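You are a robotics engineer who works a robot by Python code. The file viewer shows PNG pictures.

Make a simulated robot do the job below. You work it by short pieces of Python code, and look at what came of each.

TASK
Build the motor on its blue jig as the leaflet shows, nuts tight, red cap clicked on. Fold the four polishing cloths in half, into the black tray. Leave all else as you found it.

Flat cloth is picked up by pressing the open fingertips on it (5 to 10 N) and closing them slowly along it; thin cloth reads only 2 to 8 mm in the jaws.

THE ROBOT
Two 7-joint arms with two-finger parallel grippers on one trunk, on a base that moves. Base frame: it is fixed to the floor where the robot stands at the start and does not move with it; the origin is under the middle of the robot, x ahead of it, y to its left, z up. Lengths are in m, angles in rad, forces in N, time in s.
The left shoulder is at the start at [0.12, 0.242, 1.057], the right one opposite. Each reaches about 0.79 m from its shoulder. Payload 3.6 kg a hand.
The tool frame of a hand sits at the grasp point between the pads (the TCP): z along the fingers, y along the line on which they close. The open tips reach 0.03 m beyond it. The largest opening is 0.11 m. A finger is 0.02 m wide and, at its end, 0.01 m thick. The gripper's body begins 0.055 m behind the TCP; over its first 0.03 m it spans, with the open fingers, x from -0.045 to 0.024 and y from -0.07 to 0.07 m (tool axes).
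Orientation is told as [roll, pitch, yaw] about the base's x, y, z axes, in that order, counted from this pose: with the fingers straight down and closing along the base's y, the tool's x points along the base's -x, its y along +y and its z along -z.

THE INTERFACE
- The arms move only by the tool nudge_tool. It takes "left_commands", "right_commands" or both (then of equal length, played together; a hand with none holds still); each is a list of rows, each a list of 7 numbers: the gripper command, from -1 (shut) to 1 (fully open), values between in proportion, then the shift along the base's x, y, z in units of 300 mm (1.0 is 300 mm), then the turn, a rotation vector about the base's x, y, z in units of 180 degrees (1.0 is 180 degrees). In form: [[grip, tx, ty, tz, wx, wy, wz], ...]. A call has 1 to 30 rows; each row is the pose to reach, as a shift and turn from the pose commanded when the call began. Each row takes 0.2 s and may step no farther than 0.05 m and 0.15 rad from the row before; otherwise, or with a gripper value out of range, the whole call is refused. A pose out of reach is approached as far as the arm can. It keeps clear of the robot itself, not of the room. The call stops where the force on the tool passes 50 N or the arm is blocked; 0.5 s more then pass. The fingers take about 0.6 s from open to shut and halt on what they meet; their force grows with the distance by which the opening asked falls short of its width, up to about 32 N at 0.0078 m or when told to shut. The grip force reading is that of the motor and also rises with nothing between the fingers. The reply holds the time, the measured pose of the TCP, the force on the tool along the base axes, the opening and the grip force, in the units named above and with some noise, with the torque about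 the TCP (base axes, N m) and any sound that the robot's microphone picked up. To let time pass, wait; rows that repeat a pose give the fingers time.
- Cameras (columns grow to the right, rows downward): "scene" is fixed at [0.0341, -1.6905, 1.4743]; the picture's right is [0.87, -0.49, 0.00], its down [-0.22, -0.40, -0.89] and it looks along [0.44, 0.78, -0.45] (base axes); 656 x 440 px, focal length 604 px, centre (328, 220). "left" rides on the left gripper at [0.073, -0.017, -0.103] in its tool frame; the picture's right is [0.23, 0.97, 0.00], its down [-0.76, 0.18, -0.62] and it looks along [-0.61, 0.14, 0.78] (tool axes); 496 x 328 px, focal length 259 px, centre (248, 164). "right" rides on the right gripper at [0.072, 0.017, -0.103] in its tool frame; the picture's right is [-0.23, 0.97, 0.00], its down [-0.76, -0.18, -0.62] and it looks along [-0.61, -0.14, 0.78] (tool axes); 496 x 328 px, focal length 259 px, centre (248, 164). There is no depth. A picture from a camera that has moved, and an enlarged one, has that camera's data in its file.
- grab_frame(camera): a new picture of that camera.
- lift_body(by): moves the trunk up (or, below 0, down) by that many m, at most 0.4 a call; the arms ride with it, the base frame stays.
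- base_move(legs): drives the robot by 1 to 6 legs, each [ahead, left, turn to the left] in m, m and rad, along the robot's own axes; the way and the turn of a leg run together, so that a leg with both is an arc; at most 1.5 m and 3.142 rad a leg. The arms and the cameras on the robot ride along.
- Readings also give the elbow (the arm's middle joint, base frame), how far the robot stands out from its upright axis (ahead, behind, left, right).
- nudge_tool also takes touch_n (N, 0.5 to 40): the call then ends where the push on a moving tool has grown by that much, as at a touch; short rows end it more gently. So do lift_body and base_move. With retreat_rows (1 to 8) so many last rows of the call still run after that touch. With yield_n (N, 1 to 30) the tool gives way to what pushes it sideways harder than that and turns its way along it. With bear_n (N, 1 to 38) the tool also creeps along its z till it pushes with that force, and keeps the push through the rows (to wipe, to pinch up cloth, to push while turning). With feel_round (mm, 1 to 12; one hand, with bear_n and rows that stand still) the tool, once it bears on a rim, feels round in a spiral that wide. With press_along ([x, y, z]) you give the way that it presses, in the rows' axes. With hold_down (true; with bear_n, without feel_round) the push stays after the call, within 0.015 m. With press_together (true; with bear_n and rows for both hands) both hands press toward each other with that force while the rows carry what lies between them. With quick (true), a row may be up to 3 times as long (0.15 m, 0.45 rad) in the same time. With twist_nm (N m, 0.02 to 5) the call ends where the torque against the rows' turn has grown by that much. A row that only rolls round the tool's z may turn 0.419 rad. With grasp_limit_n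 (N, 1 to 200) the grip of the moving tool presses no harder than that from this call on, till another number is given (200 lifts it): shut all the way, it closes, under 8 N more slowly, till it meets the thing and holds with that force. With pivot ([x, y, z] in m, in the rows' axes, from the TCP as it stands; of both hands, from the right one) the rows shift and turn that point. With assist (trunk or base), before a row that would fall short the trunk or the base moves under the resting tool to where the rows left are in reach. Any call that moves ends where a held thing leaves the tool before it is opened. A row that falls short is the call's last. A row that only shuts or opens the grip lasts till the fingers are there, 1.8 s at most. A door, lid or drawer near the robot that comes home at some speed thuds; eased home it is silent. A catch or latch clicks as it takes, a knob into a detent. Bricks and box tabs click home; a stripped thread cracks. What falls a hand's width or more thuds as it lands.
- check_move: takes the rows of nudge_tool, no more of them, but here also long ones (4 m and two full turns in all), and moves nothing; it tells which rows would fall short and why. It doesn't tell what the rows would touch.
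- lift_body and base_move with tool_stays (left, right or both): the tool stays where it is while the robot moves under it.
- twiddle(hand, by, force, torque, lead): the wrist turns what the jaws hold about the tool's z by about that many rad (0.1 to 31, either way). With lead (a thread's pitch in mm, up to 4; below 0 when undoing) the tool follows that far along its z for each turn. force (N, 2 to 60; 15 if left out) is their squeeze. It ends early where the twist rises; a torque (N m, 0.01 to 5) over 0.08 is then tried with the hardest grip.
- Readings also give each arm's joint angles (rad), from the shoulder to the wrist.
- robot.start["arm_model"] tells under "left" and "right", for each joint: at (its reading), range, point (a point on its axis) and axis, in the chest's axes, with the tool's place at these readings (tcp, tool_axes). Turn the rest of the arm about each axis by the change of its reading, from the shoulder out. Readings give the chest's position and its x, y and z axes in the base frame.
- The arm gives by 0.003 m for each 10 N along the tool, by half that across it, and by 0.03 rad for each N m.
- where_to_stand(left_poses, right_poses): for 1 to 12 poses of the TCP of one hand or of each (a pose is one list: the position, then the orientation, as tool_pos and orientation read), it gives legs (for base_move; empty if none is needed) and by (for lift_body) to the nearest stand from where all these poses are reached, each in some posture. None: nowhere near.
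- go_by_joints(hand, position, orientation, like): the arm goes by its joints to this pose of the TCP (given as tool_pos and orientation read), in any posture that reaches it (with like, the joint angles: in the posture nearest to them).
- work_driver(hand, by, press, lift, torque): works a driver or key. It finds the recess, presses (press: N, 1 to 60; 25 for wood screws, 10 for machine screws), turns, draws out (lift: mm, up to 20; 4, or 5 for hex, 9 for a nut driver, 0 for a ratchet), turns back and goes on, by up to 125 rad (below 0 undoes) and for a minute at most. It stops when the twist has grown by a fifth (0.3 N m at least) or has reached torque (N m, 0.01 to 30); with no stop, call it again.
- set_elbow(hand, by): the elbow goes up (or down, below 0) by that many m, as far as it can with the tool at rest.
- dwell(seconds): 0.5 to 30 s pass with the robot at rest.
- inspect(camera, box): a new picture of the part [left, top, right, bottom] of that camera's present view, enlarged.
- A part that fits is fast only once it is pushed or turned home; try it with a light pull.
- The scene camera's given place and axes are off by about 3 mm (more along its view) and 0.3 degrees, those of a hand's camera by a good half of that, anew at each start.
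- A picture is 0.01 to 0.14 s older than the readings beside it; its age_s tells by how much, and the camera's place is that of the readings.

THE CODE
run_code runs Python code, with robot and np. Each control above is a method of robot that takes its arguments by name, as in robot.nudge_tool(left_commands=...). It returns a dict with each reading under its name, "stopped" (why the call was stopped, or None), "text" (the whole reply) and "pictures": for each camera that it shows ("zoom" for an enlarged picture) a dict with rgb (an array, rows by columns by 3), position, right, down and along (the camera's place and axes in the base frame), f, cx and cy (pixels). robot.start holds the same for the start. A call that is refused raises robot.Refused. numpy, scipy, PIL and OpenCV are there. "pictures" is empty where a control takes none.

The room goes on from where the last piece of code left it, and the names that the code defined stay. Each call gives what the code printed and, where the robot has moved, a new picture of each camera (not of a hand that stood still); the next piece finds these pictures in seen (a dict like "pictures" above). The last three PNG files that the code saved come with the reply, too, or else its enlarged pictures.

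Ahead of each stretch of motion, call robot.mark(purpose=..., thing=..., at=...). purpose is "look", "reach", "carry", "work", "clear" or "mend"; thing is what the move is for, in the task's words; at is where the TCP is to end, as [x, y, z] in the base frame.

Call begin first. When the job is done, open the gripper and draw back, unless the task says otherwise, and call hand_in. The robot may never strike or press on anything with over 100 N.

Request:
begin()

```text
The code runs in /workdir/runs/start0.
time: 0.0
left_tool_pos: [0.3413, -0.0642, 1.0402]
left_orientation: [0.002, 0.003, -0.002]
left_force: [0.0, 0.0, 0.0]
left_moment: [0.0, 0.0, 0.0]
left_grip_width: 0.1099
left_grasp_force: 0.1
left_joint angles: [2.546, 0.035, -1.592, 1.817, 2.772, -1.709, 2.241]
left_elbow: [0.3621, 0.2228, 1.255]
right_tool_pos: [0.3126, -0.4754, 1.0557]
right_orientation: [0.005, -0.005, 0.002]
right_force: [0.0, 0.0, 0.0]
right_moment: [0.0, 0.0, 0.0]
right_grip_width: 0.1099
right_grasp_force: 0.0
right_joint angles: [0.778, 2.515, -0.513, 2.072, 2.864, -1.628, 0.415]
right_elbow: [0.027, -0.4363, 1.2841]
trunk travel left (down, up): [-0.175, 0.588]
robot x, y, heading: [-0.0014, -0.0012, 0.004]
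stands out: [0.43, 0.27, 0.3, 0.55]
chest position: [0.1016, -0.0002, 1.062]
chest axes: [[0.9596, 0.0001, -0.2815], [0.0, 1.0, 0.0002], [0.2815, -0.0002, 0.9596]]
at 0 s; pictures: scene, right, left
```

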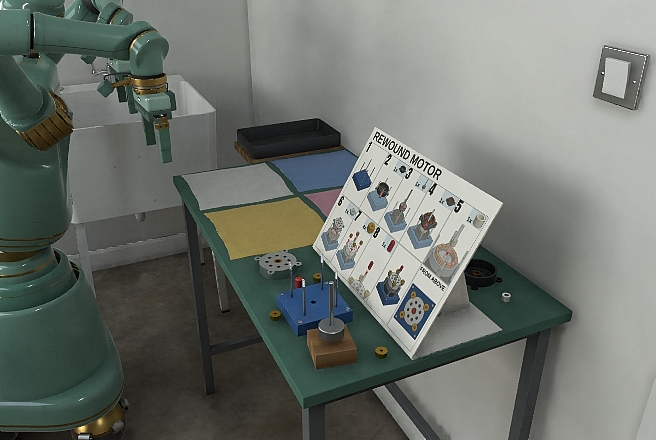

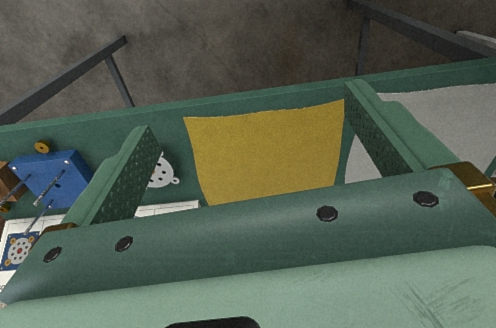

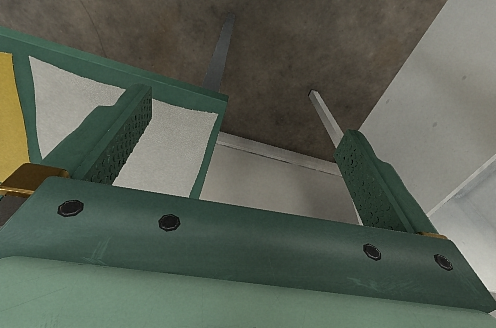

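```python
from PIL import Image
import numpy as np, os
print(robot.start.keys())
def save(p, name):
    Image.fromarray(np.asarray(p['rgb']).astype(np.uint8)).save(name)
r=robot.inspect(camera='scene', box=[305,120,510,365]); print(r['pictures'].keys(), r['pictures']['zoom']['rgb'].shape); save(r['pictures']['zoom'],'a.png')
r=robot.inspect(camera='scene', box=[240,230,400,380]); save(r['pictures']['zoom'],'b.png')
r=robot.inspect(camera='scene', box=[420,230,580,350]); save(r['pictures']['zoom'],'c.png')
print(robot.start['arm_model'])
print(os.getcwd())
```

```text
dict_keys(['stopped', 'text', 'time', 'left_tool_pos', 'left_orientation', 'left_force', 'left_moment', 'left_grip_width', 'left_grasp_force', 'left_joint angles', 'left_elbow', 'right_tool_pos', 'right_orientation', 'right_force', 'right_moment', 'right_grip_width', 'right_grasp_force', 'right_joint angles', 'right_elbow', 'trunk travel left (down, up)', 'robot x, y, heading', 'stands out', 'chest position', 'chest axes', 'pictures', 'arm_model'])
dict_keys(['zoom']) (440, 656, 3)
{'left': {'at': [2.54609, 0.03473, -1.59122, 1.81602, 2.77106, -1.70833, 2.24065], 'range': [[-1.15192, 2.96706], [-0.40143, 2.56563], [-2.56563, 2.56563], [0.03491, 2.51327], [-2.86234, 2.86234], [-2.86234, 2.86234], [-3.00197, 3.00197]], 'point': [[0.0194, 0.1739, 0.0001], [0.0194, 0.2419, 0.0001], [0.0719, 0.2452, 0.0776], [0.1953, 0.2237, 0.2588], [0.2021, 0.1275, 0.2654], [0.1823, -0.064, 0.2294], [0.1977, -0.064, 0.1765]], 'axis': [[-0.0001, -1.0, 0.0002], [-0.8281, 0.0002, 0.5606], [-0.5602, -0.0348, -0.8276], [0.8275, 0.0202, -0.561], [0.1009, 0.9777, 0.184], [-0.7907, 0.5382, 0.2918], [-0.2791, -0.0013, 0.9603]], 'slides': [False, False, False, False, False, False, False], 'tcp': [0.2354, -0.0638, 0.0469], 'tool_axes': [[-0.9603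, 0.0018, -0.2791], [0.0014, 1.0, 0.0017], [0.2791, 0.0013, -0.9603]]}, 'right': {'at': [0.77859, 2.51502, -0.51295, 2.07136, 2.86391, -1.62874, 0.41504], 'range': [[-1.15192, 2.96706], [-0.40143, 2.56563], [-2.56563, 2.56563], [0.03491, 2.51327], [-2.86234, 2.86234], [-2.86234, 2.86234], [-3.00197, 3.00197]], 'point': [[0.0194, -0.1735, 0.0002], [0.0194, -0.2415, 0.0002], [-0.0339, -0.2964, 0.0542], [-0.1342, -0.436, 0.1919], [-0.0456, -0.4627, 0.2199], [0.1491, -0.4759, 0.2357], [0.1649, -0.4756, 0.183]], 'axis': [[-0.0001, -1.0, 0.0002], [-0.7115, -0.0001, -0.7027], [-0.5692, -0.5862, 0.5765], [-0.0098, 0.706, 0.7082], [0.9944, -0.0673, 0.0809], [0.4807, -0.7889, -0.3828], [0.2862, 0.0054, -0.9581]], 'slides': [False, False, False, False, False, False, False], 'tcp': [0.2035, -0.4749, 0.0536], 'tool_axes': [[-0.9582, -0.0023, -0.2863], [-0.0037, 1.0, 0.0045], [0.2862, 0.0054, -0.9581]]}}
/workdir/runs/start0
at 0 s; pictures: a.png, b.png, c.png
```

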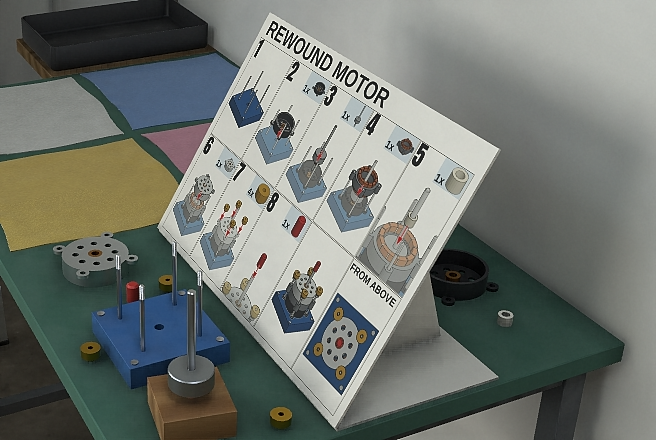

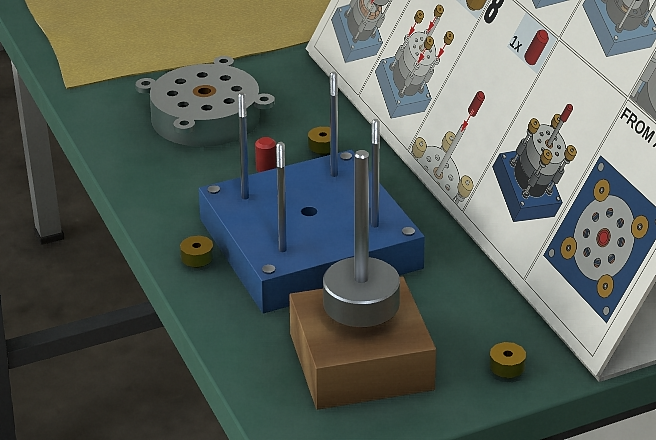

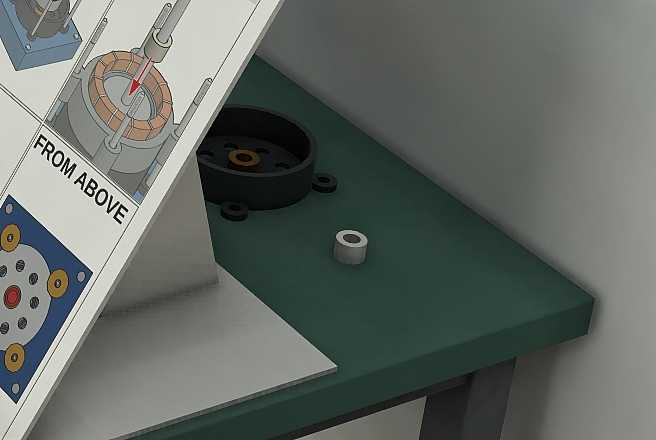

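```python
def insp(cam, box, name=None):
    r=robot.inspect(camera=cam, box=[int(b) for b in box]); p=r['pictures']['zoom']
    if name: save(p,name)
    return p
p=insp('scene',[340,135,450,235],'a.png'); print({k:v for k,v in p.items() if k!='rgb'})
insp('scene',[400,175,505,285],'b.png')
insp('scene',[310,195,420,310],'c.png')
```

```text
{'position': array([ 0.0341, -1.6905,  1.4743]), 'right': array([ 0.8722, -0.4892,  0.    ]), 'down': array([-0.2221, -0.3961, -0.8909]), 'along': array([ 0.4358,  0.7771, -0.4541]), 'f': 2659.6, 'cx': 33.2, 'cy': 374.0, 'age_s': 0.042}
at 0 s; pictures: a.png, b.png, c.png
```

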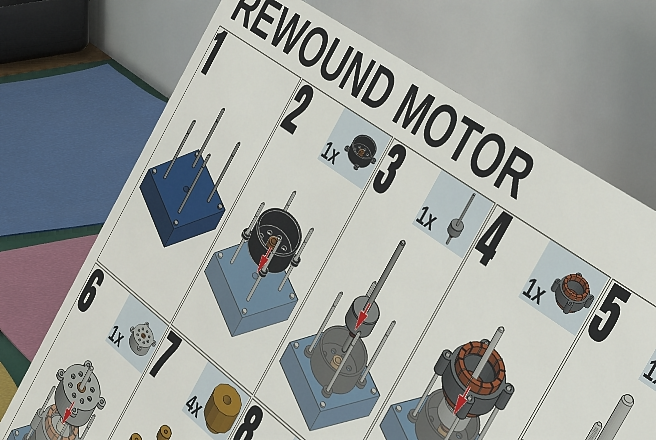

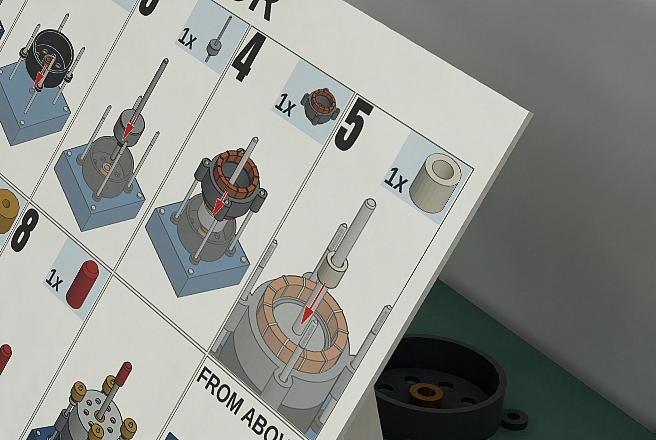

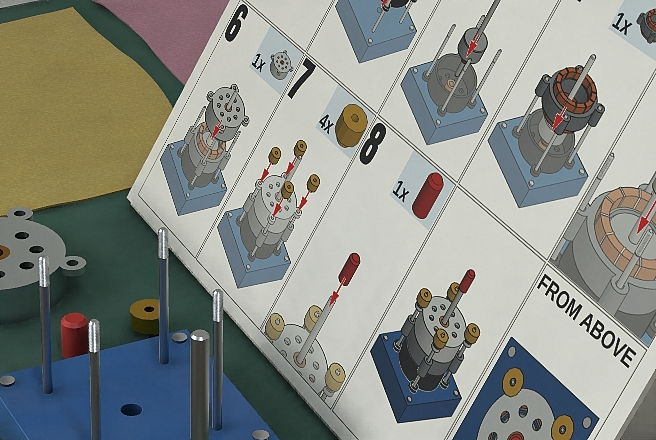

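```python
import cv2
S0=robot.start['pictures']['scene']
print({k:v for k,v in S0.items() if k!='rgb'})
def mosaic(cam, box, W=656,H=440, n=1):
    # 6x mosaic of box; returns pic dict
    base=robot.grab_frame(camera=cam)['pictures'][cam]
    H,W=base['rgb'].shape[:2]
    Z=6
    l,t,r,b=box
    out=np.zeros(((b-t)*Z,(r-l)*Z,3),np.float32); wt=np.zeros(out.shape[:2],np.float32)
    bw,bh=W//6,H//6
    xs=list(range(l,max(r-bw,l)+1,bw-6)); ys=list(range(t,max(b-bh,t)+1,bh-6))
    if xs[-1]+bw<r: xs.append(r-bw)
    if ys[-1]+bh<b: ys.append(b-bh)
    f=base['f']*Z; cx=(base['cx']-l)*Z; cy=(base['cy']-t)*Z
    for y in ys:
        for x in xs:
          for k in range(n):
            p=robot.inspect(camera=cam, box=[x,y,x+bw,y+bh])['pictures']['zoom']
            s=f/p['f']
            # pixel centre conv: index+0.5
            M=np.array([[s,0,cx-s*p['cx']+0.5*s-0.5],[0,s,cy-s*p['cy']+0.5*s-0.5]],np.float32)
            im=cv2.warpAffine(p['rgb'].astype(np.float32),M,(out.shape[1],out.shape[0]),flags=cv2.INTER_LINEAR)
            m=cv2.warpAffine(np.ones(p['rgb'].shape[:2],np.float32),M,(out.shape[1],out.shape[0]),flags=cv2.INTER_LINEAR)
            m2=(m>0.999).astype(np.float32)
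            out+=im*m2[...,None]; wt+=m2
    out/=np.maximum(wt,1)[...,None]
    d=dict(base); d.update(rgb=out.clip(0,255).astype(np.uint8),f=f,cx=cx,cy=cy)
    return d
M0=mosaic('scene',[160,100,590,420])
save(M0,'m0.png'); print(M0['rgb'].shape)
```

```text
{'position': array([ 0.0341, -1.6905,  1.4743]), 'right': array([ 0.8722, -0.4892,  0.    ]), 'down': array([-0.2221, -0.3961, -0.8909]), 'along': array([ 0.4358,  0.7771, -0.4541]), 'f': 604.4, 'cx': 328.0, 'cy': 220.0, 'age_s': 0.042}
(1920, 2580, 3)
at 0 s; pictures: none, as the robot has not moved
```

View /workdir/runs/start0/m0.png

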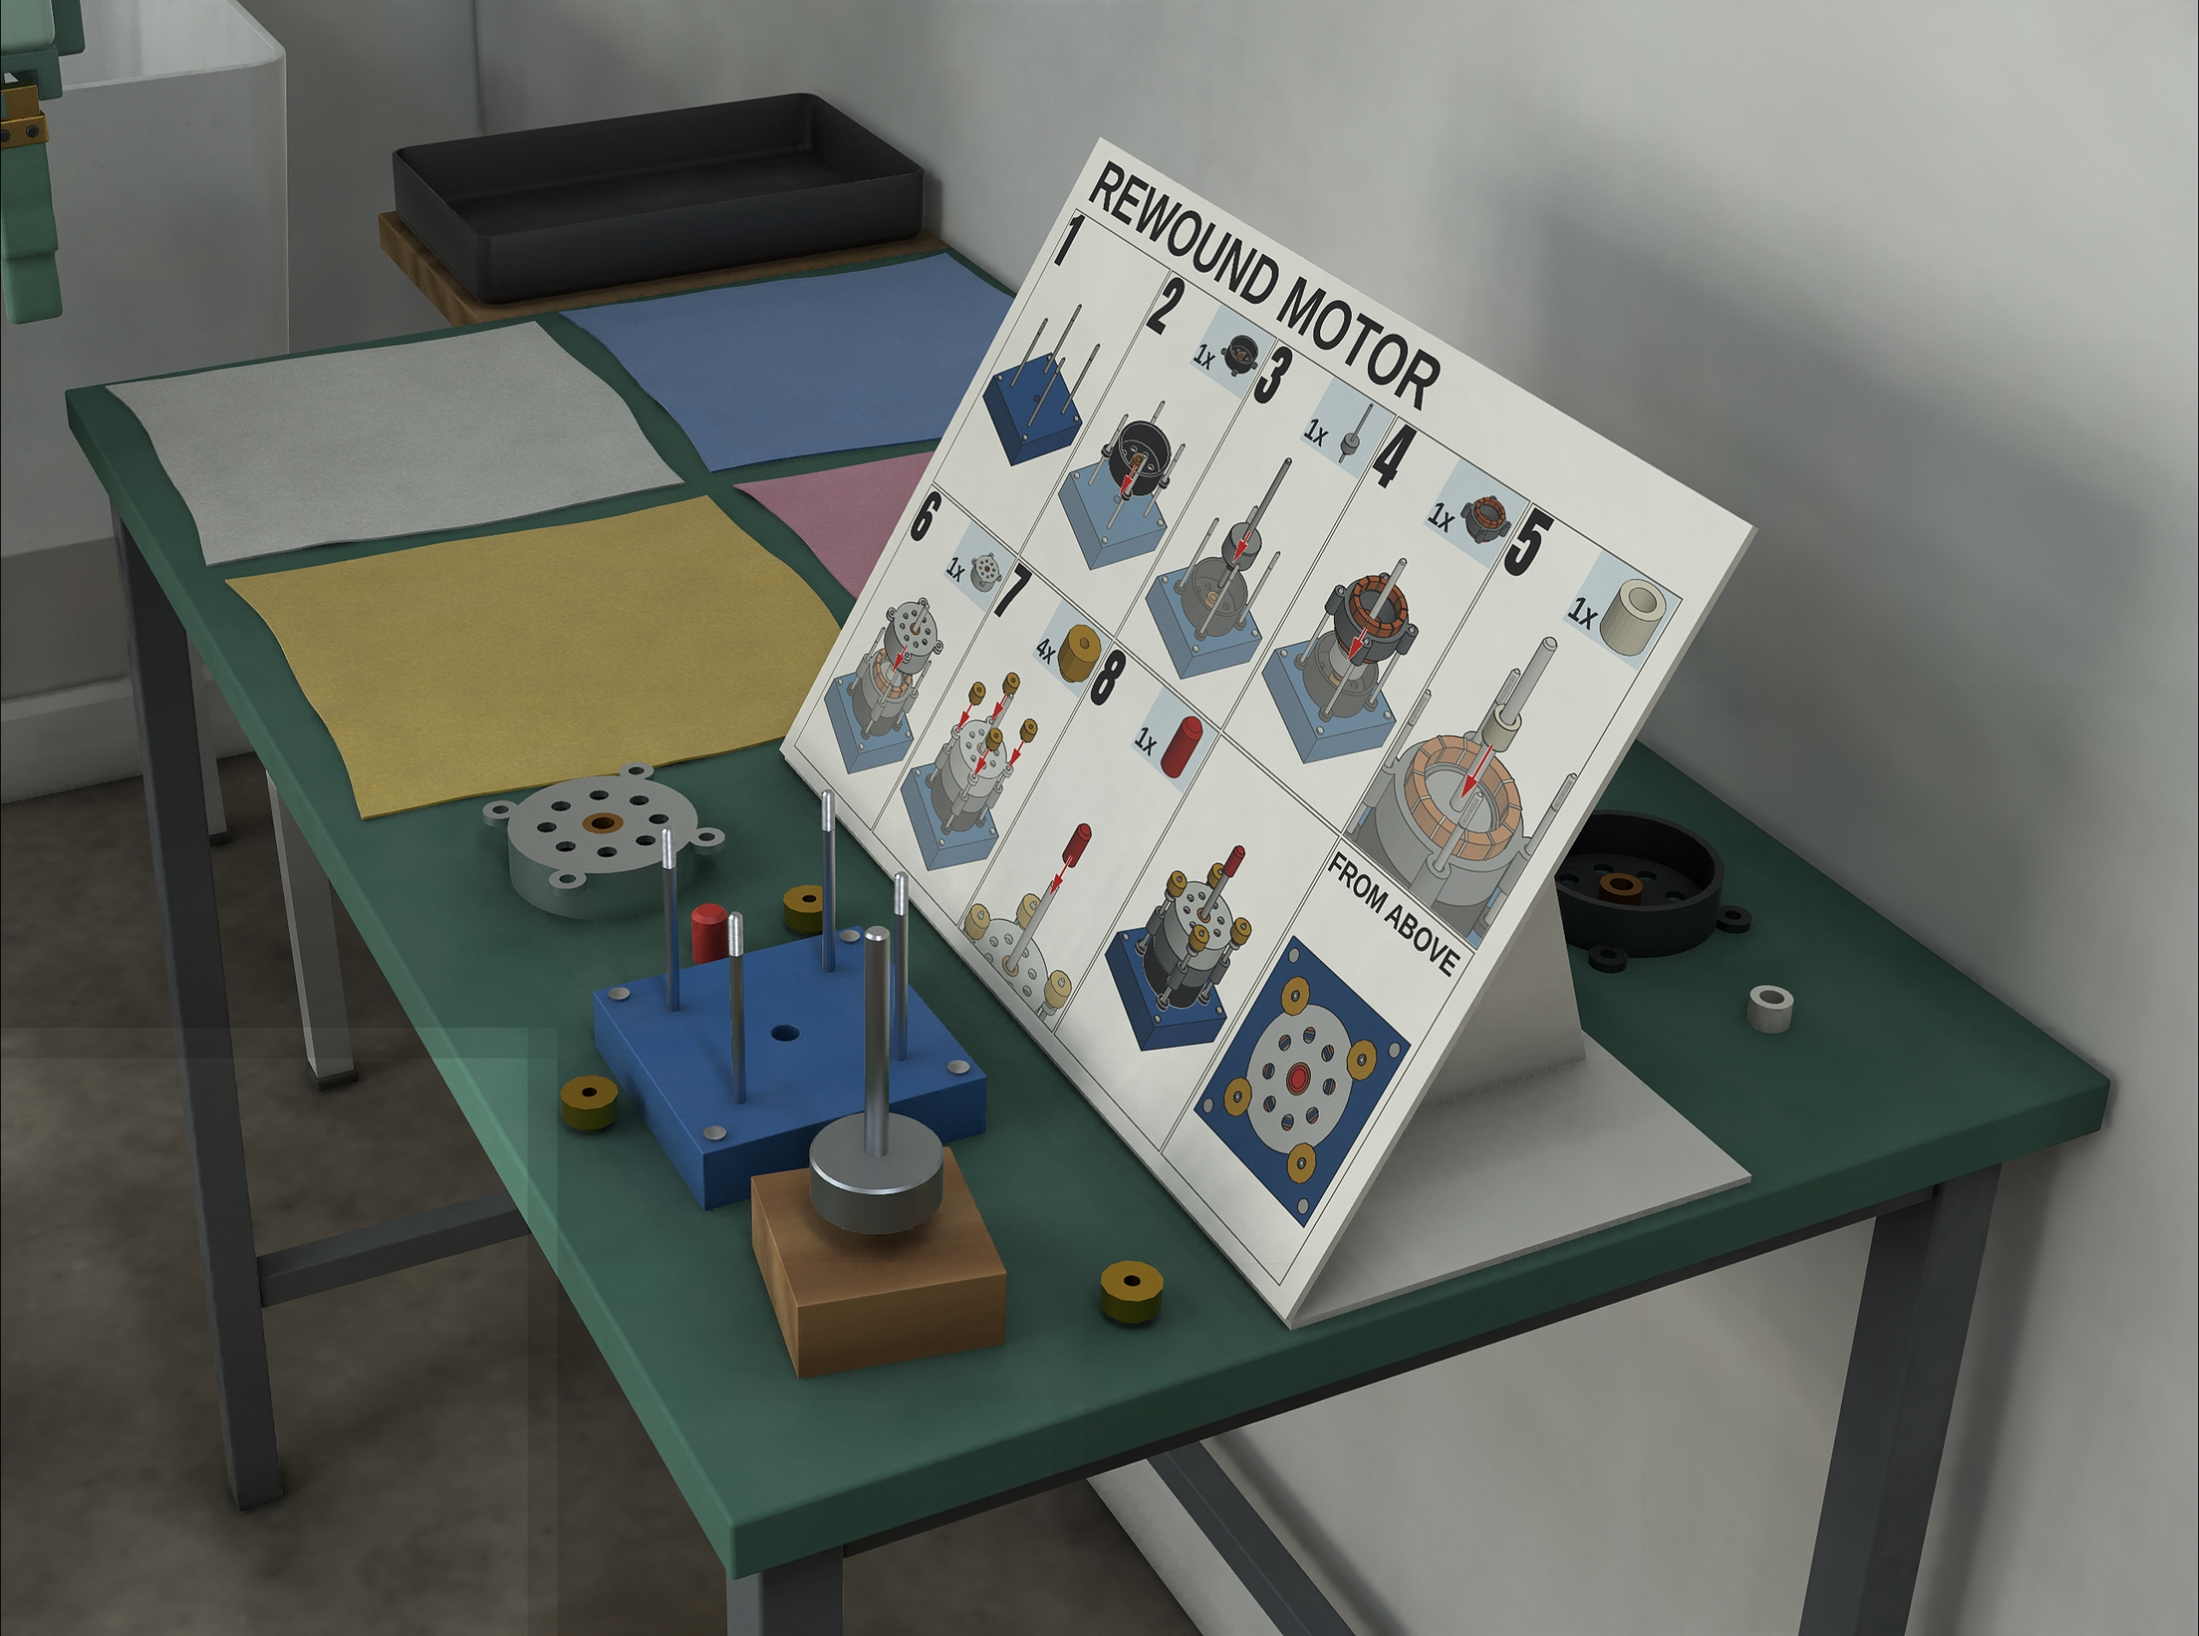

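```python
k=2580/2220
src=np.float32([[1110,139],[1770,531],[1303,1334],[787,760]])*k
dst=np.float32([[0,0],[2100,0],[2100,1480],[0,1480]])
Hh=cv2.getPerspectiveTransform(src,dst)
Image.fromarray(cv2.warpPerspective(M0['rgb'],Hh,(2100,1480),flags=cv2.INTER_CUBIC)).save('leaf.png')
MR=mosaic('right',[0,60,496,300]); save(MR,'mr.png')
ML=mosaic('left',[0,0,300,220]); save(ML,'ml.png')
for p in (MR,ML): print({k:v for k,v in p.items() if k!='rgb'})
```

```text
{'position': array([ 0.2393, -0.4587,  1.158 ]), 'right': array([0.2227, 0.9748, 0.0074]), 'down': array([ 0.7598, -0.1783,  0.6253]), 'along': array([ 0.6108, -0.1336, -0.7805]), 'f': 1551.6000000000001, 'cx': 1488.0, 'cy': 624.0, 'age_s': 0.027}
{'position': array([ 0.2698, -0.0816,  1.1427]), 'right': array([-0.2276,  0.9738,  0.0032]), 'down': array([0.7636, 0.1764, 0.6211]), 'along': array([ 0.6042,  0.1438, -0.7838]), 'f': 1551.6000000000001, 'cx': 1488.0, 'cy': 984.0, 'age_s': 0.024}
at 0 s; pictures: ml.png
```

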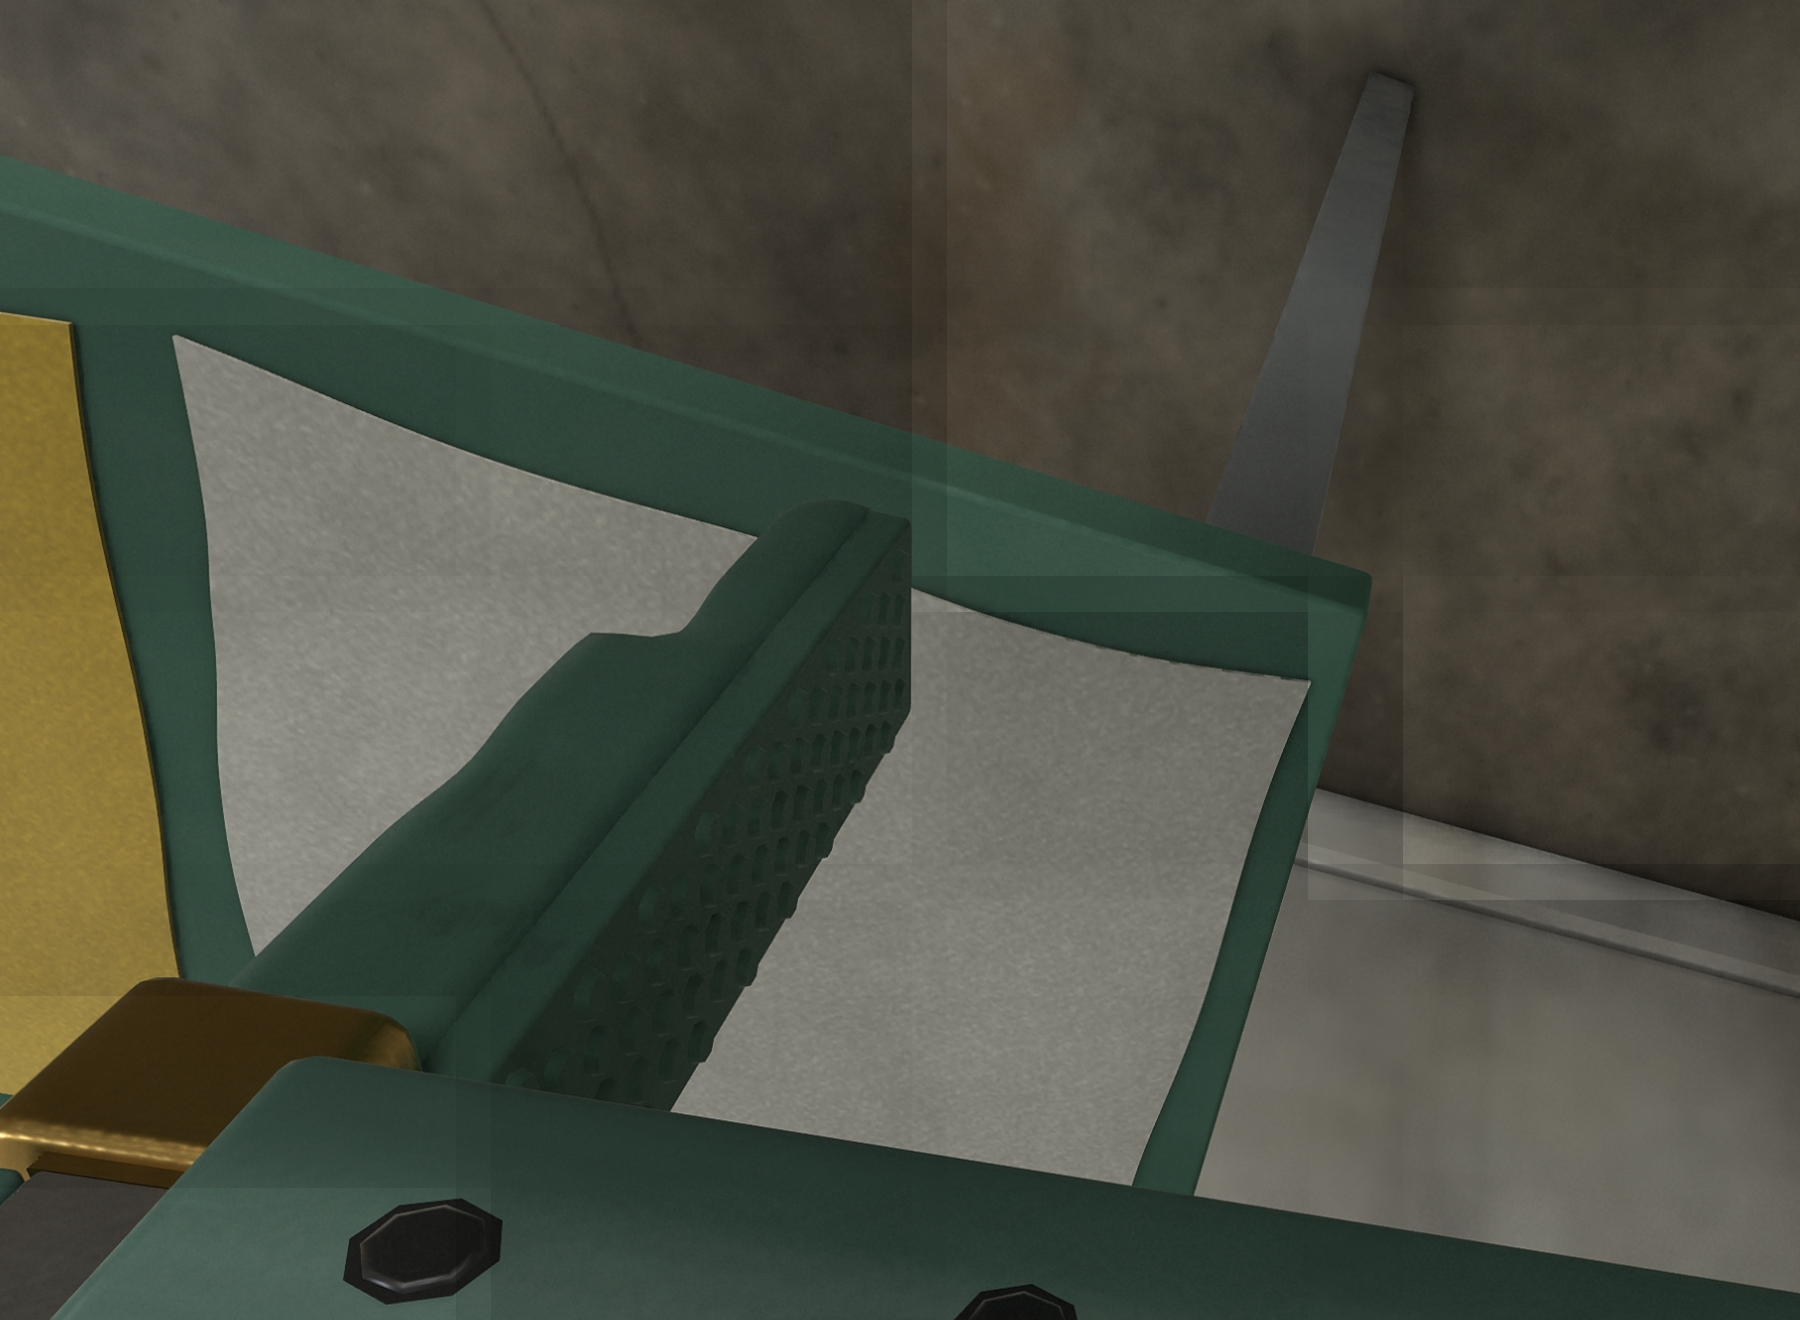

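View /workdir/runs/start0/leaf.png

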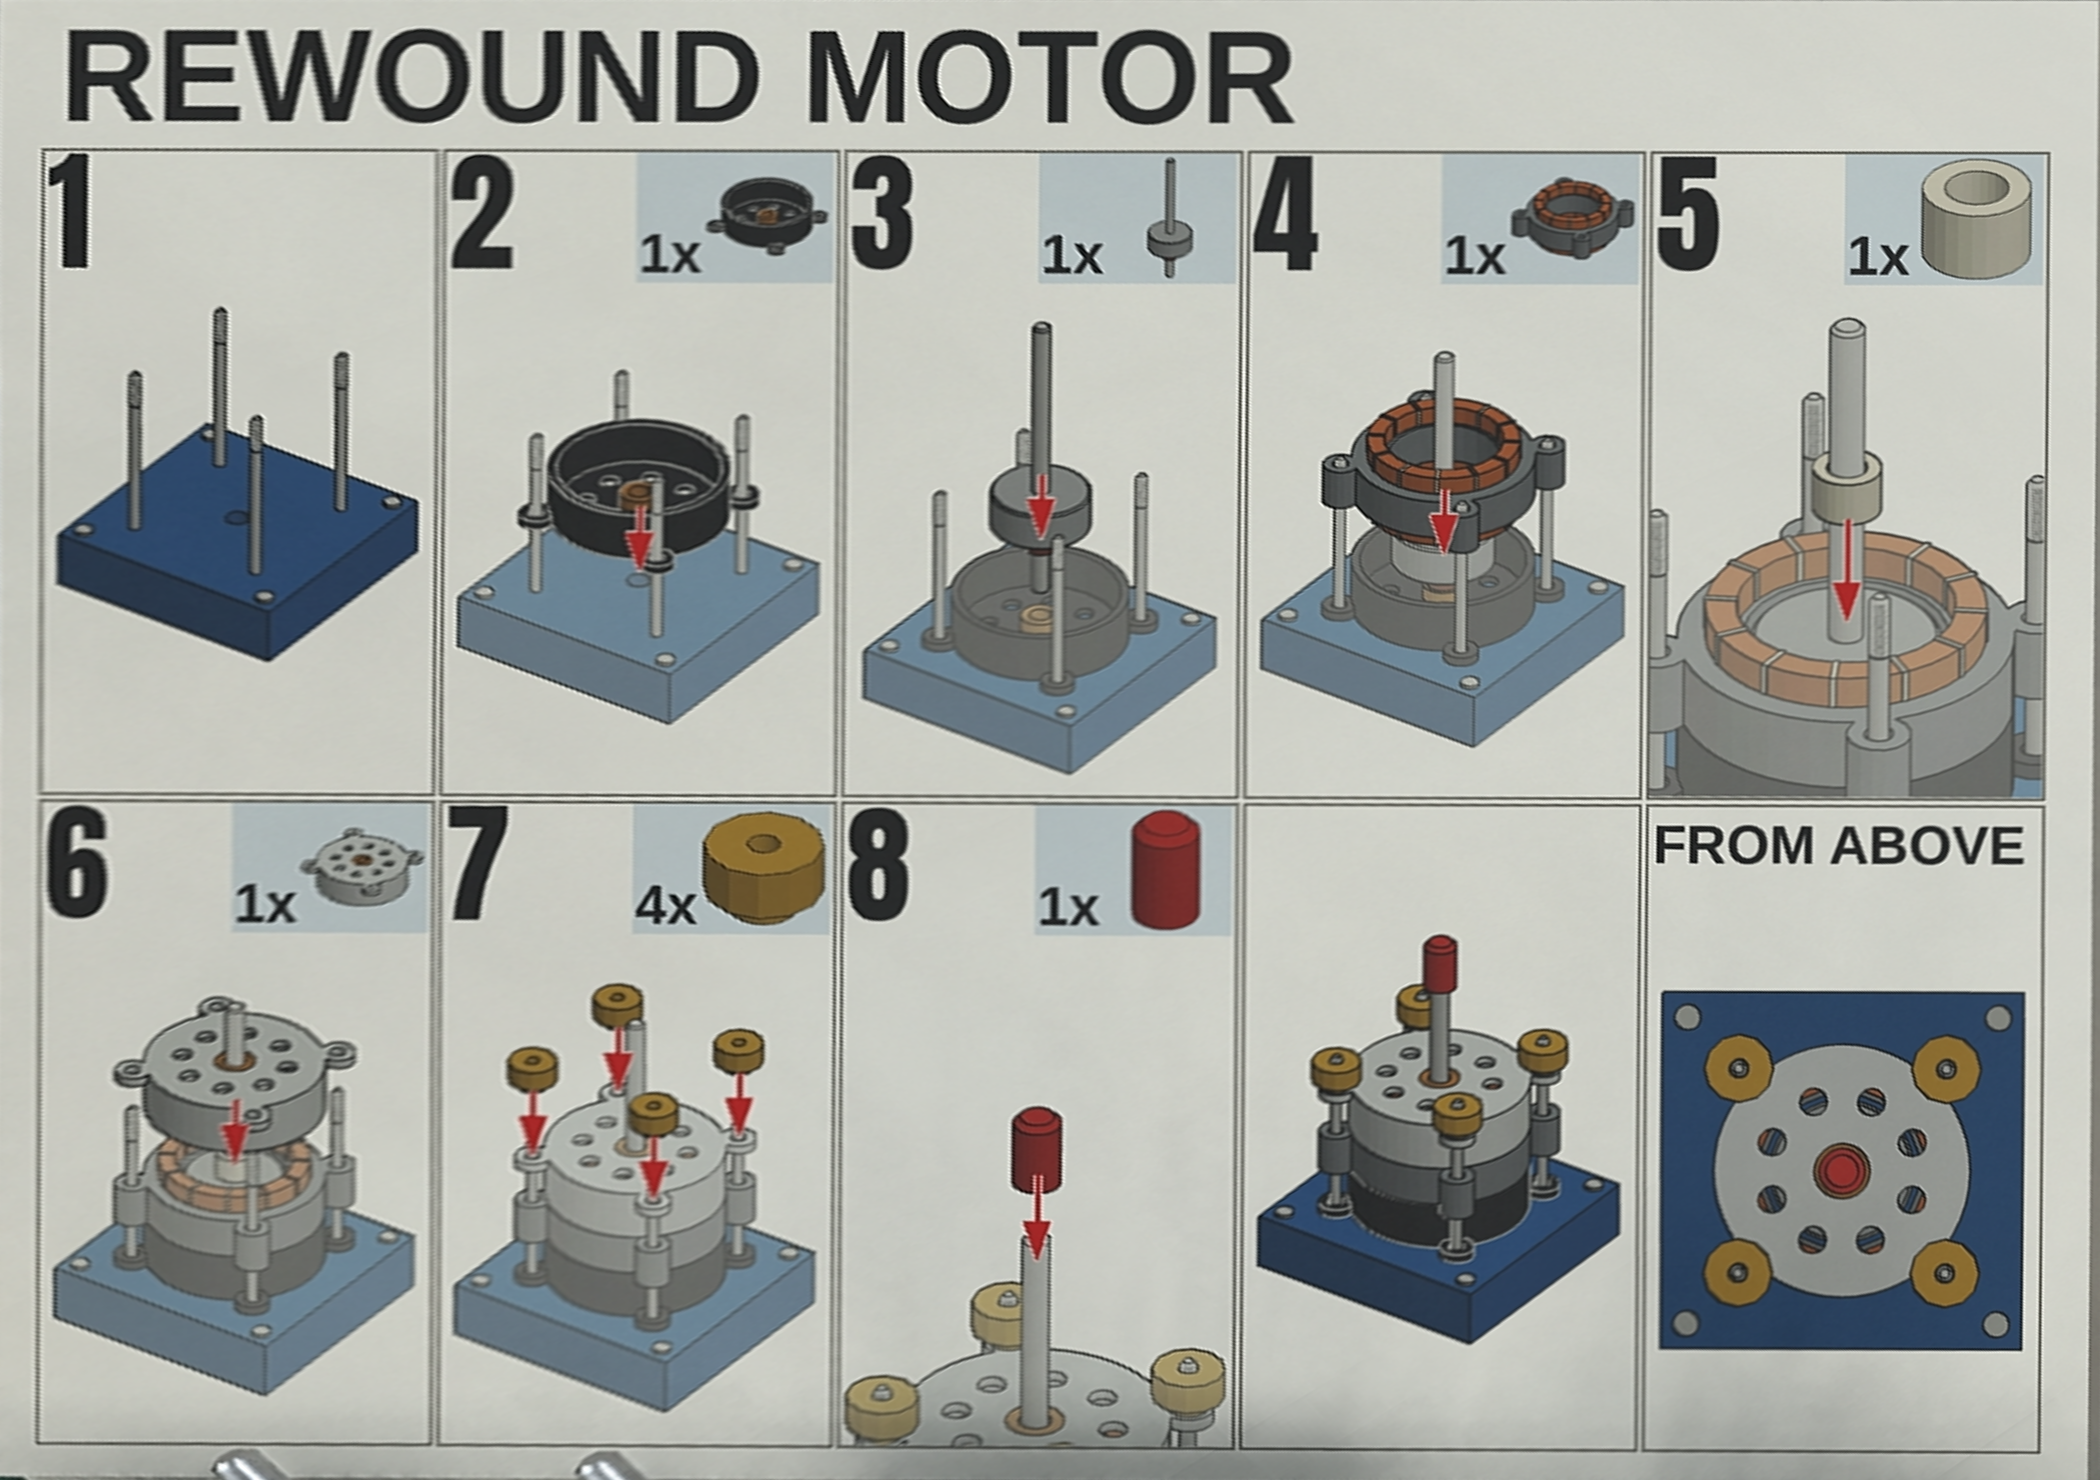

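View /workdir/runs/start0/mr.png

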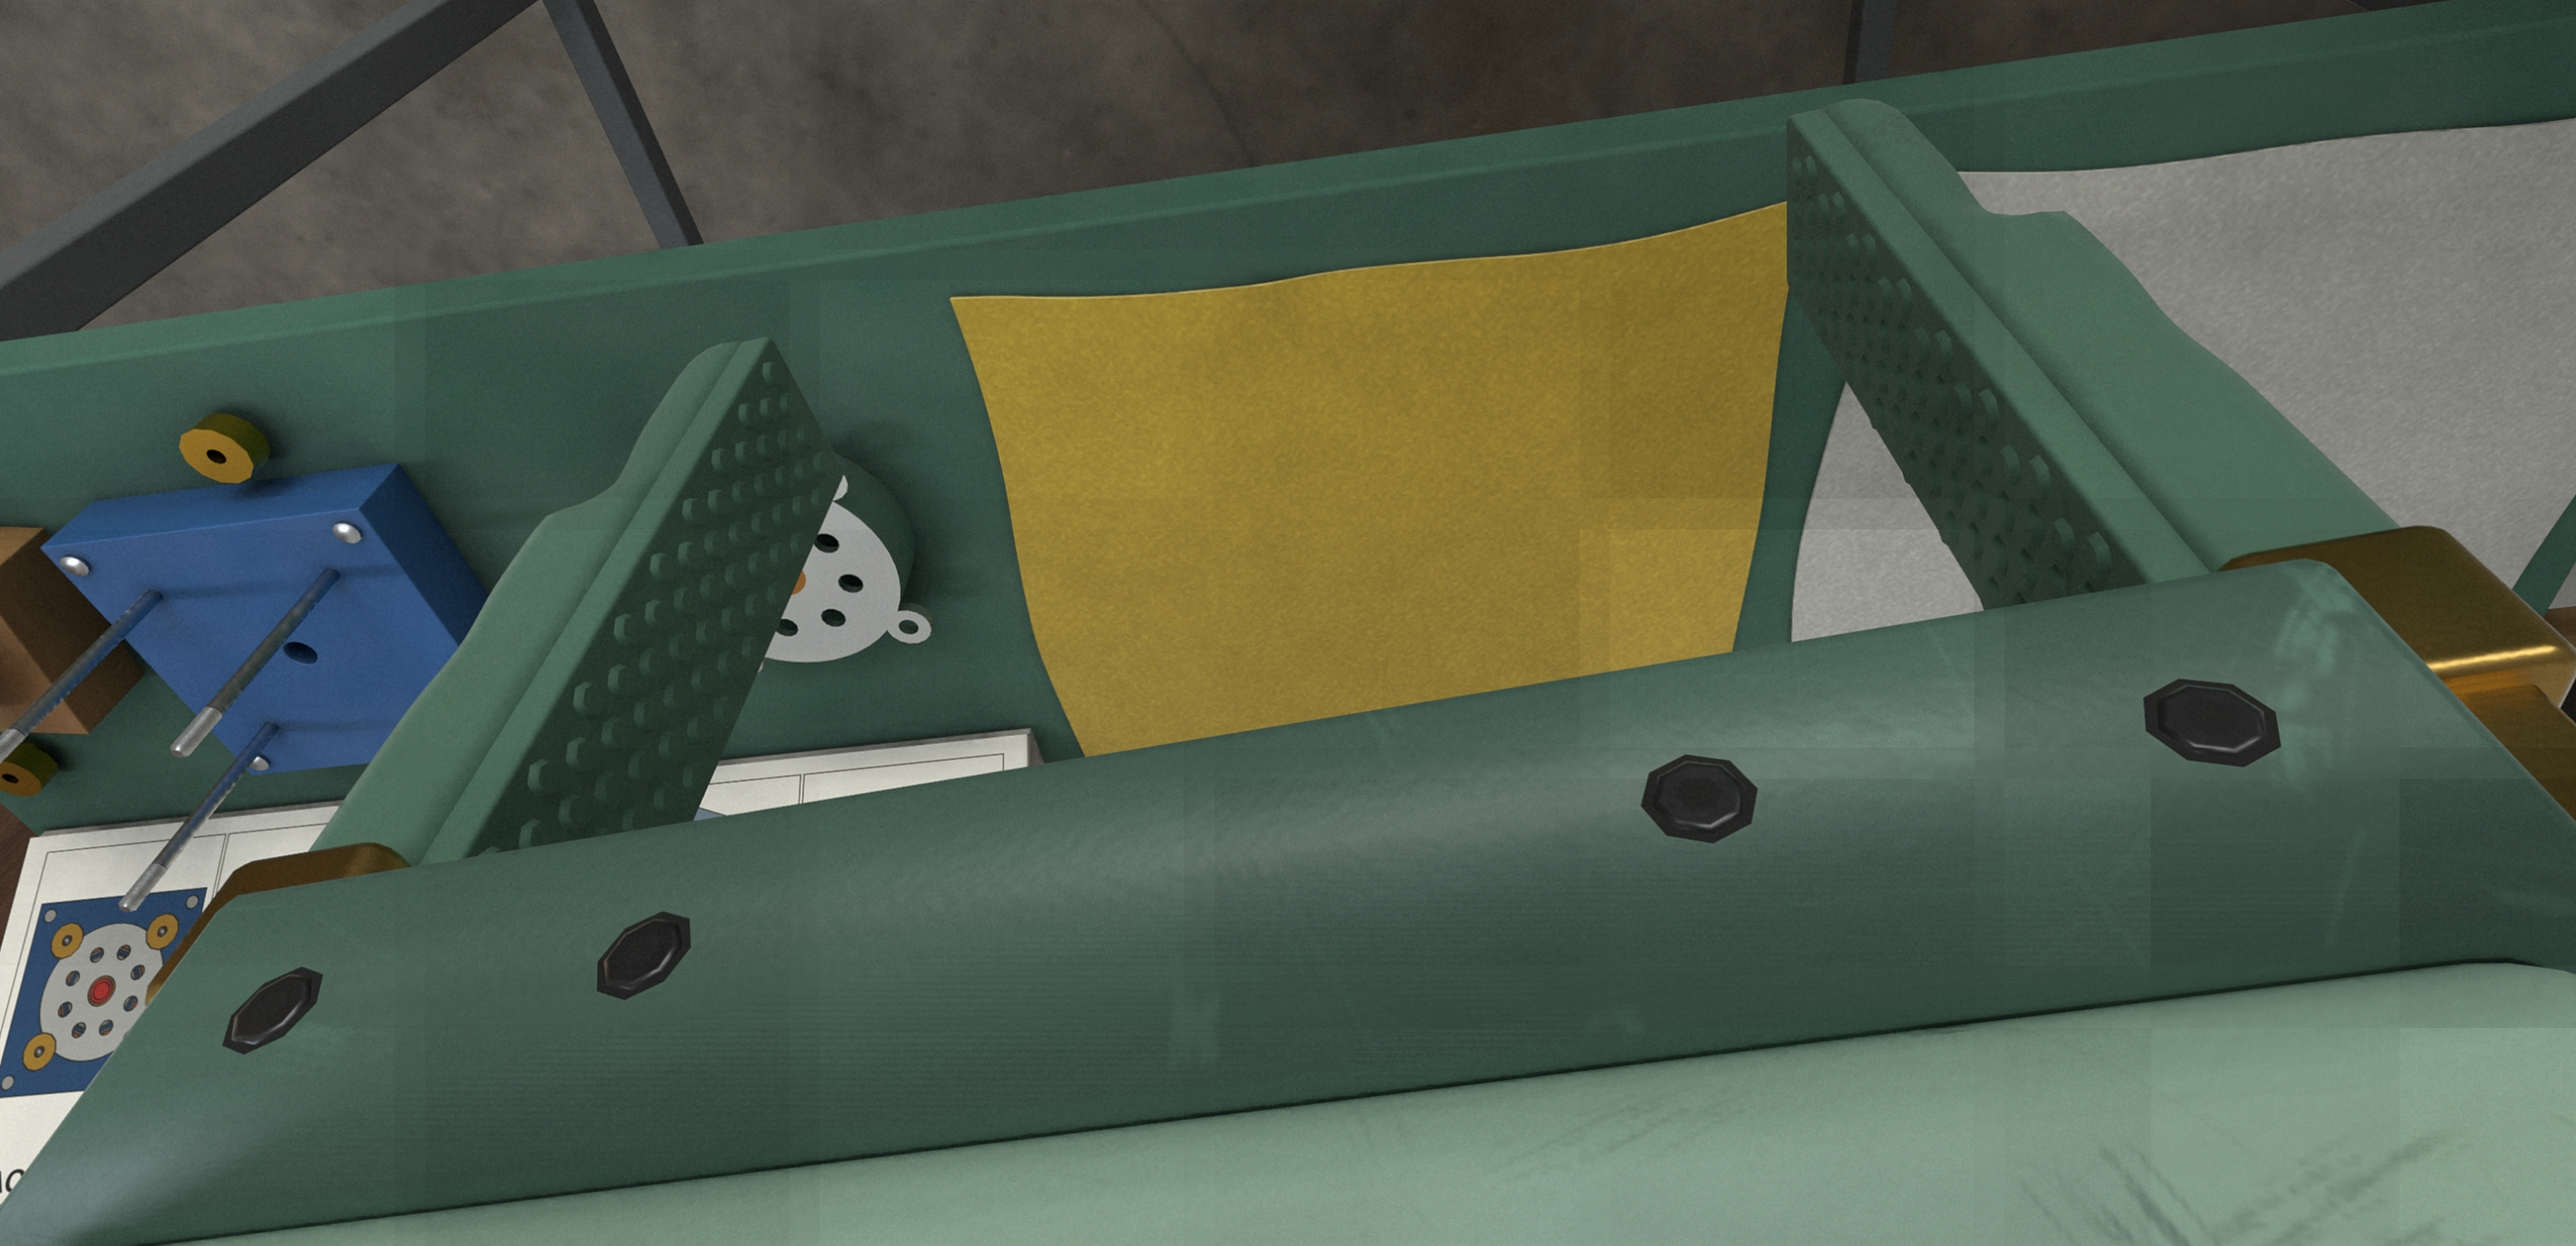

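View /workdir/runs/start0/ml.png

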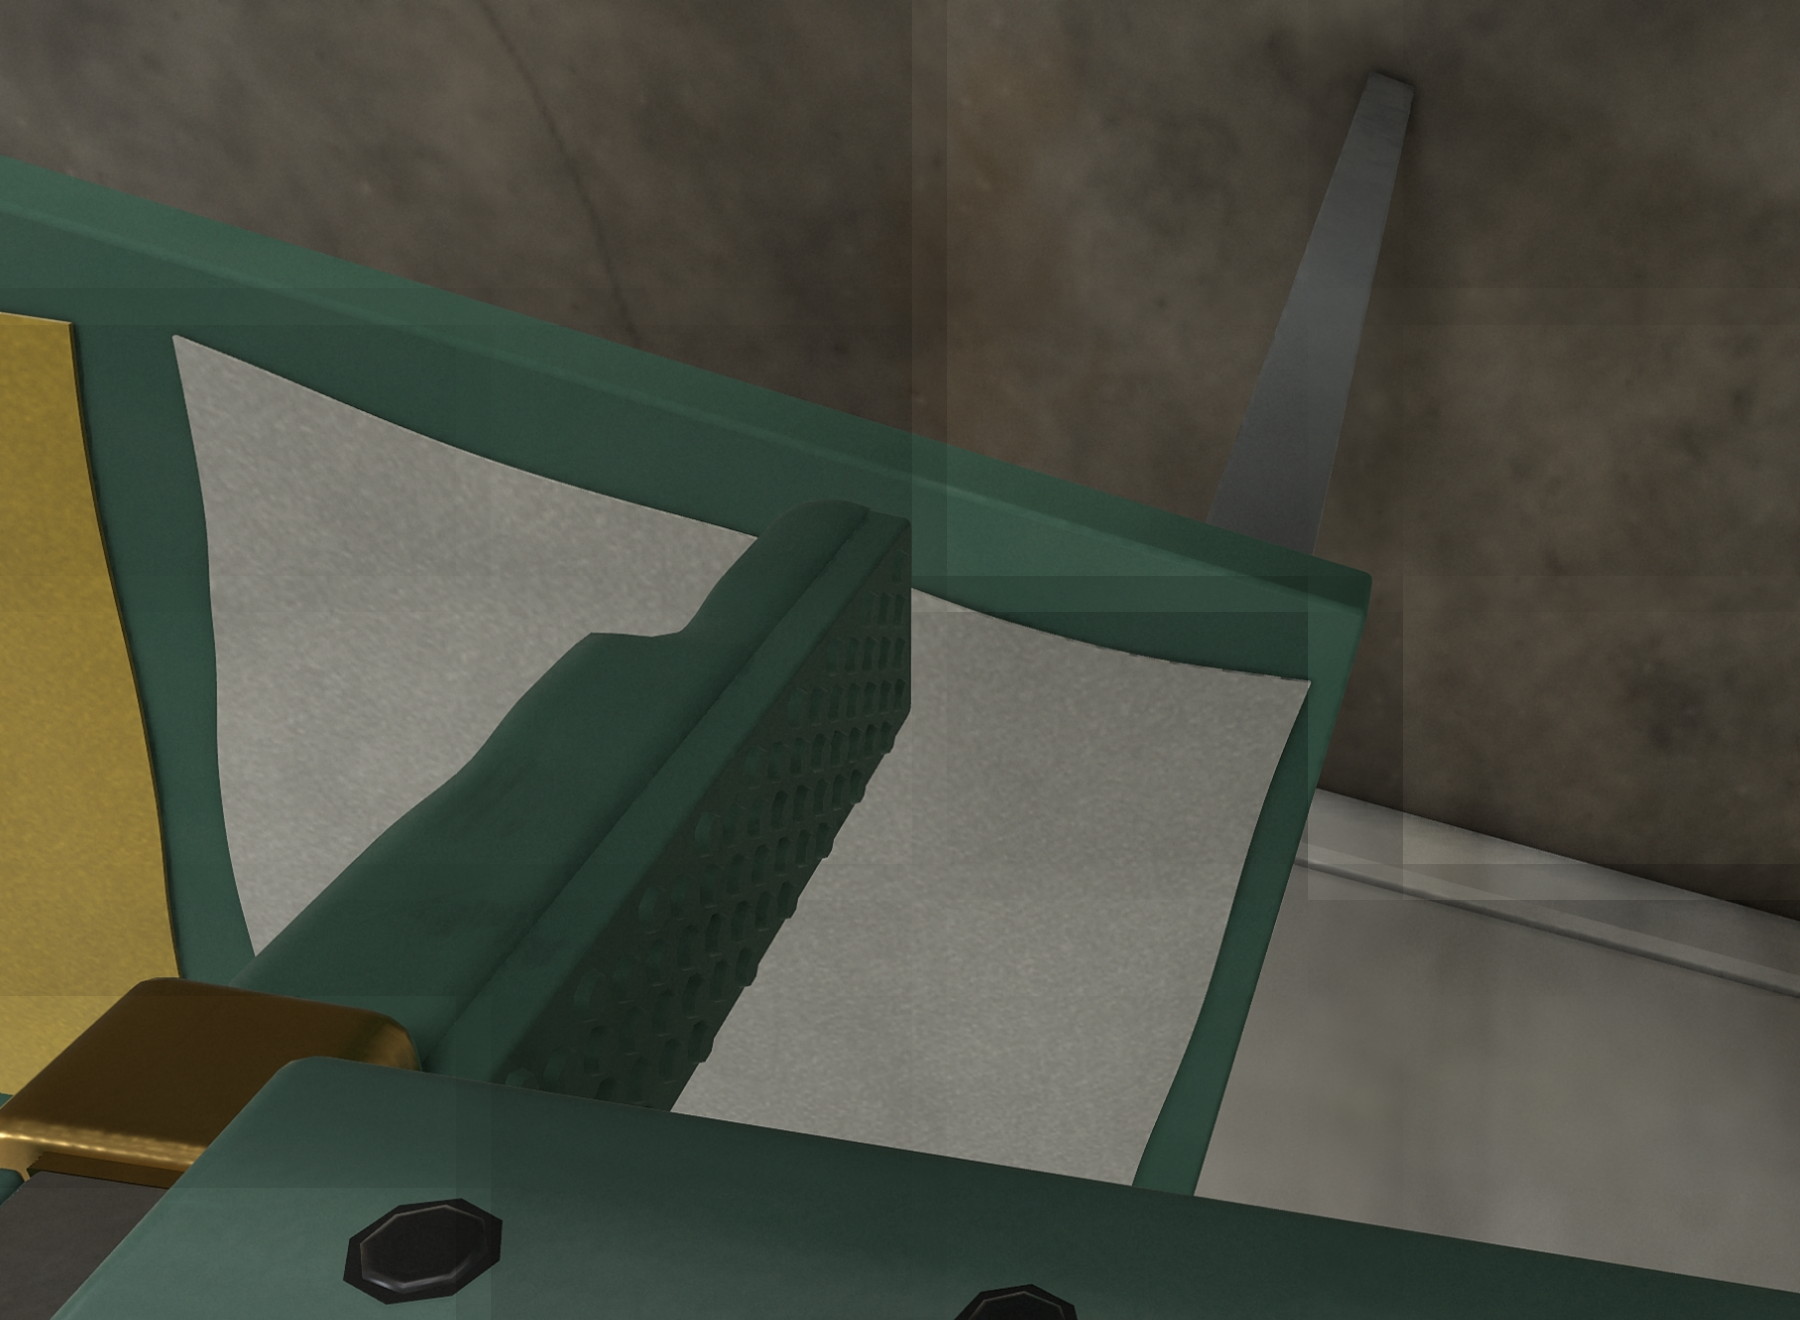

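```python
np.set_printoptions(precision=4, suppress=True, linewidth=160)
def ray(p,u,v):
    d=np.array(p['along'])+np.array(p['right'])*(u-p['cx'])/p['f']+np.array(p['down'])*(v-p['cy'])/p['f']
    return np.array(p['position'],float), d/np.linalg.norm(d)
def onz(p,u,v,z):
    o,d=ray(p,u,v); return o+d*(z-o[2])/d[2]
def tri(*obs):
    A=np.zeros((3,3)); b=np.zeros(3); rs=[ray(*o) for o in obs]
    for o,d in rs:
        P=np.eye(3)-np.outer(d,d); A+=P; b+=P@o
    X=np.linalg.solve(A,b)
    return X,[round(float(np.linalg.norm(np.cross(X-o,d))),4) for o,d in rs]
def proj(p,X):
    d=np.asarray(X,float)-p['position']; z=d@p['along']
    return np.stack([p['cx']+p['f']*(d@p['right'])/z, p['cy']+p['f']*(d@p['down'])/z],-1)
kr=2976/2576
s=lambda u,v:(M0,u*k,v*k)
rr=lambda u,v:(MR,u*kr,v*kr)
ll=lambda u,v:(ML,u,v)
print('yellow FR',tri(s(366,826),rr(951,298)))
print('white FR',tri(s(209,570),ll(174,336)))
print('white FL',tri(s(107,389),ll(1310,682)))
print('yellow FL',tri(s(228,587),ll(71,322)))
print('table FL',tri(s(67,395),ll(1365,612)))
print('nut1',tri(s(595,1102),rr(216,456)))
print('nut2',tri(s(1143,1293),rr(10,778)))
print('jig hole',tri(s(792,1042),rr(300,652)))
print('screw FL',tri(s(624,1003),rr(346,532)))
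print('screw FR',tri(s(721,1143),rr(75,566)))
print('stud FL',tri(s(674,838),rr(178,750)))
print('stud BR',tri(s(909,882),rr(127,906)))
print('bell ear',tri(s(643,778),rr(911,627)))
print('leaf BL',tri(s(787,760),rr(1027,735)))
```

```text
yellow FR (array([ 0.4056, -0.5973,  0.7987]), [0.0013, 0.0013])
white FR (array([ 0.4264, -0.3294,  0.799 ]), [0.0004, 0.0004])
white FL (array([ 0.4512, -0.0824,  0.8001]), [0.0008, 0.0008])
yellow FL (array([ 0.4288, -0.3504,  0.7982]), [0.0003, 0.0003])
table FL (array([ 0.4314, -0.0726,  0.797 ]), [0.001, 0.001])
nut1 (array([ 0.4007, -0.8381,  0.8097]), [0.0011, 0.0011])
nut2 (array([ 0.5138, -1.0222,  0.8086]), [0.0007, 0.0007])
jig hole (array([ 0.4721, -0.8548,  0.8216]), [0.0009, 0.0009])
screw FL (array([ 0.4288, -0.8042,  0.8233]), [0.0012, 0.0012])
screw FR (array([ 0.4215, -0.8979,  0.8228]), [0.0011, 0.0011])
stud FL (array([ 0.4431, -0.8213,  0.8991]), [0.0009, 0.0009])
stud BR (array([ 0.501 , -0.8884,  0.8991]), [0.0006, 0.0006])
bell ear (array([ 0.5105, -0.6496,  0.819 ]), [0.0013, 0.0013])
leaf BL (array([ 0.5856, -0.6379,  0.8018]), [0.0021, 0.0021])
at 0 s; pictures: none, as the robot has not moved
```

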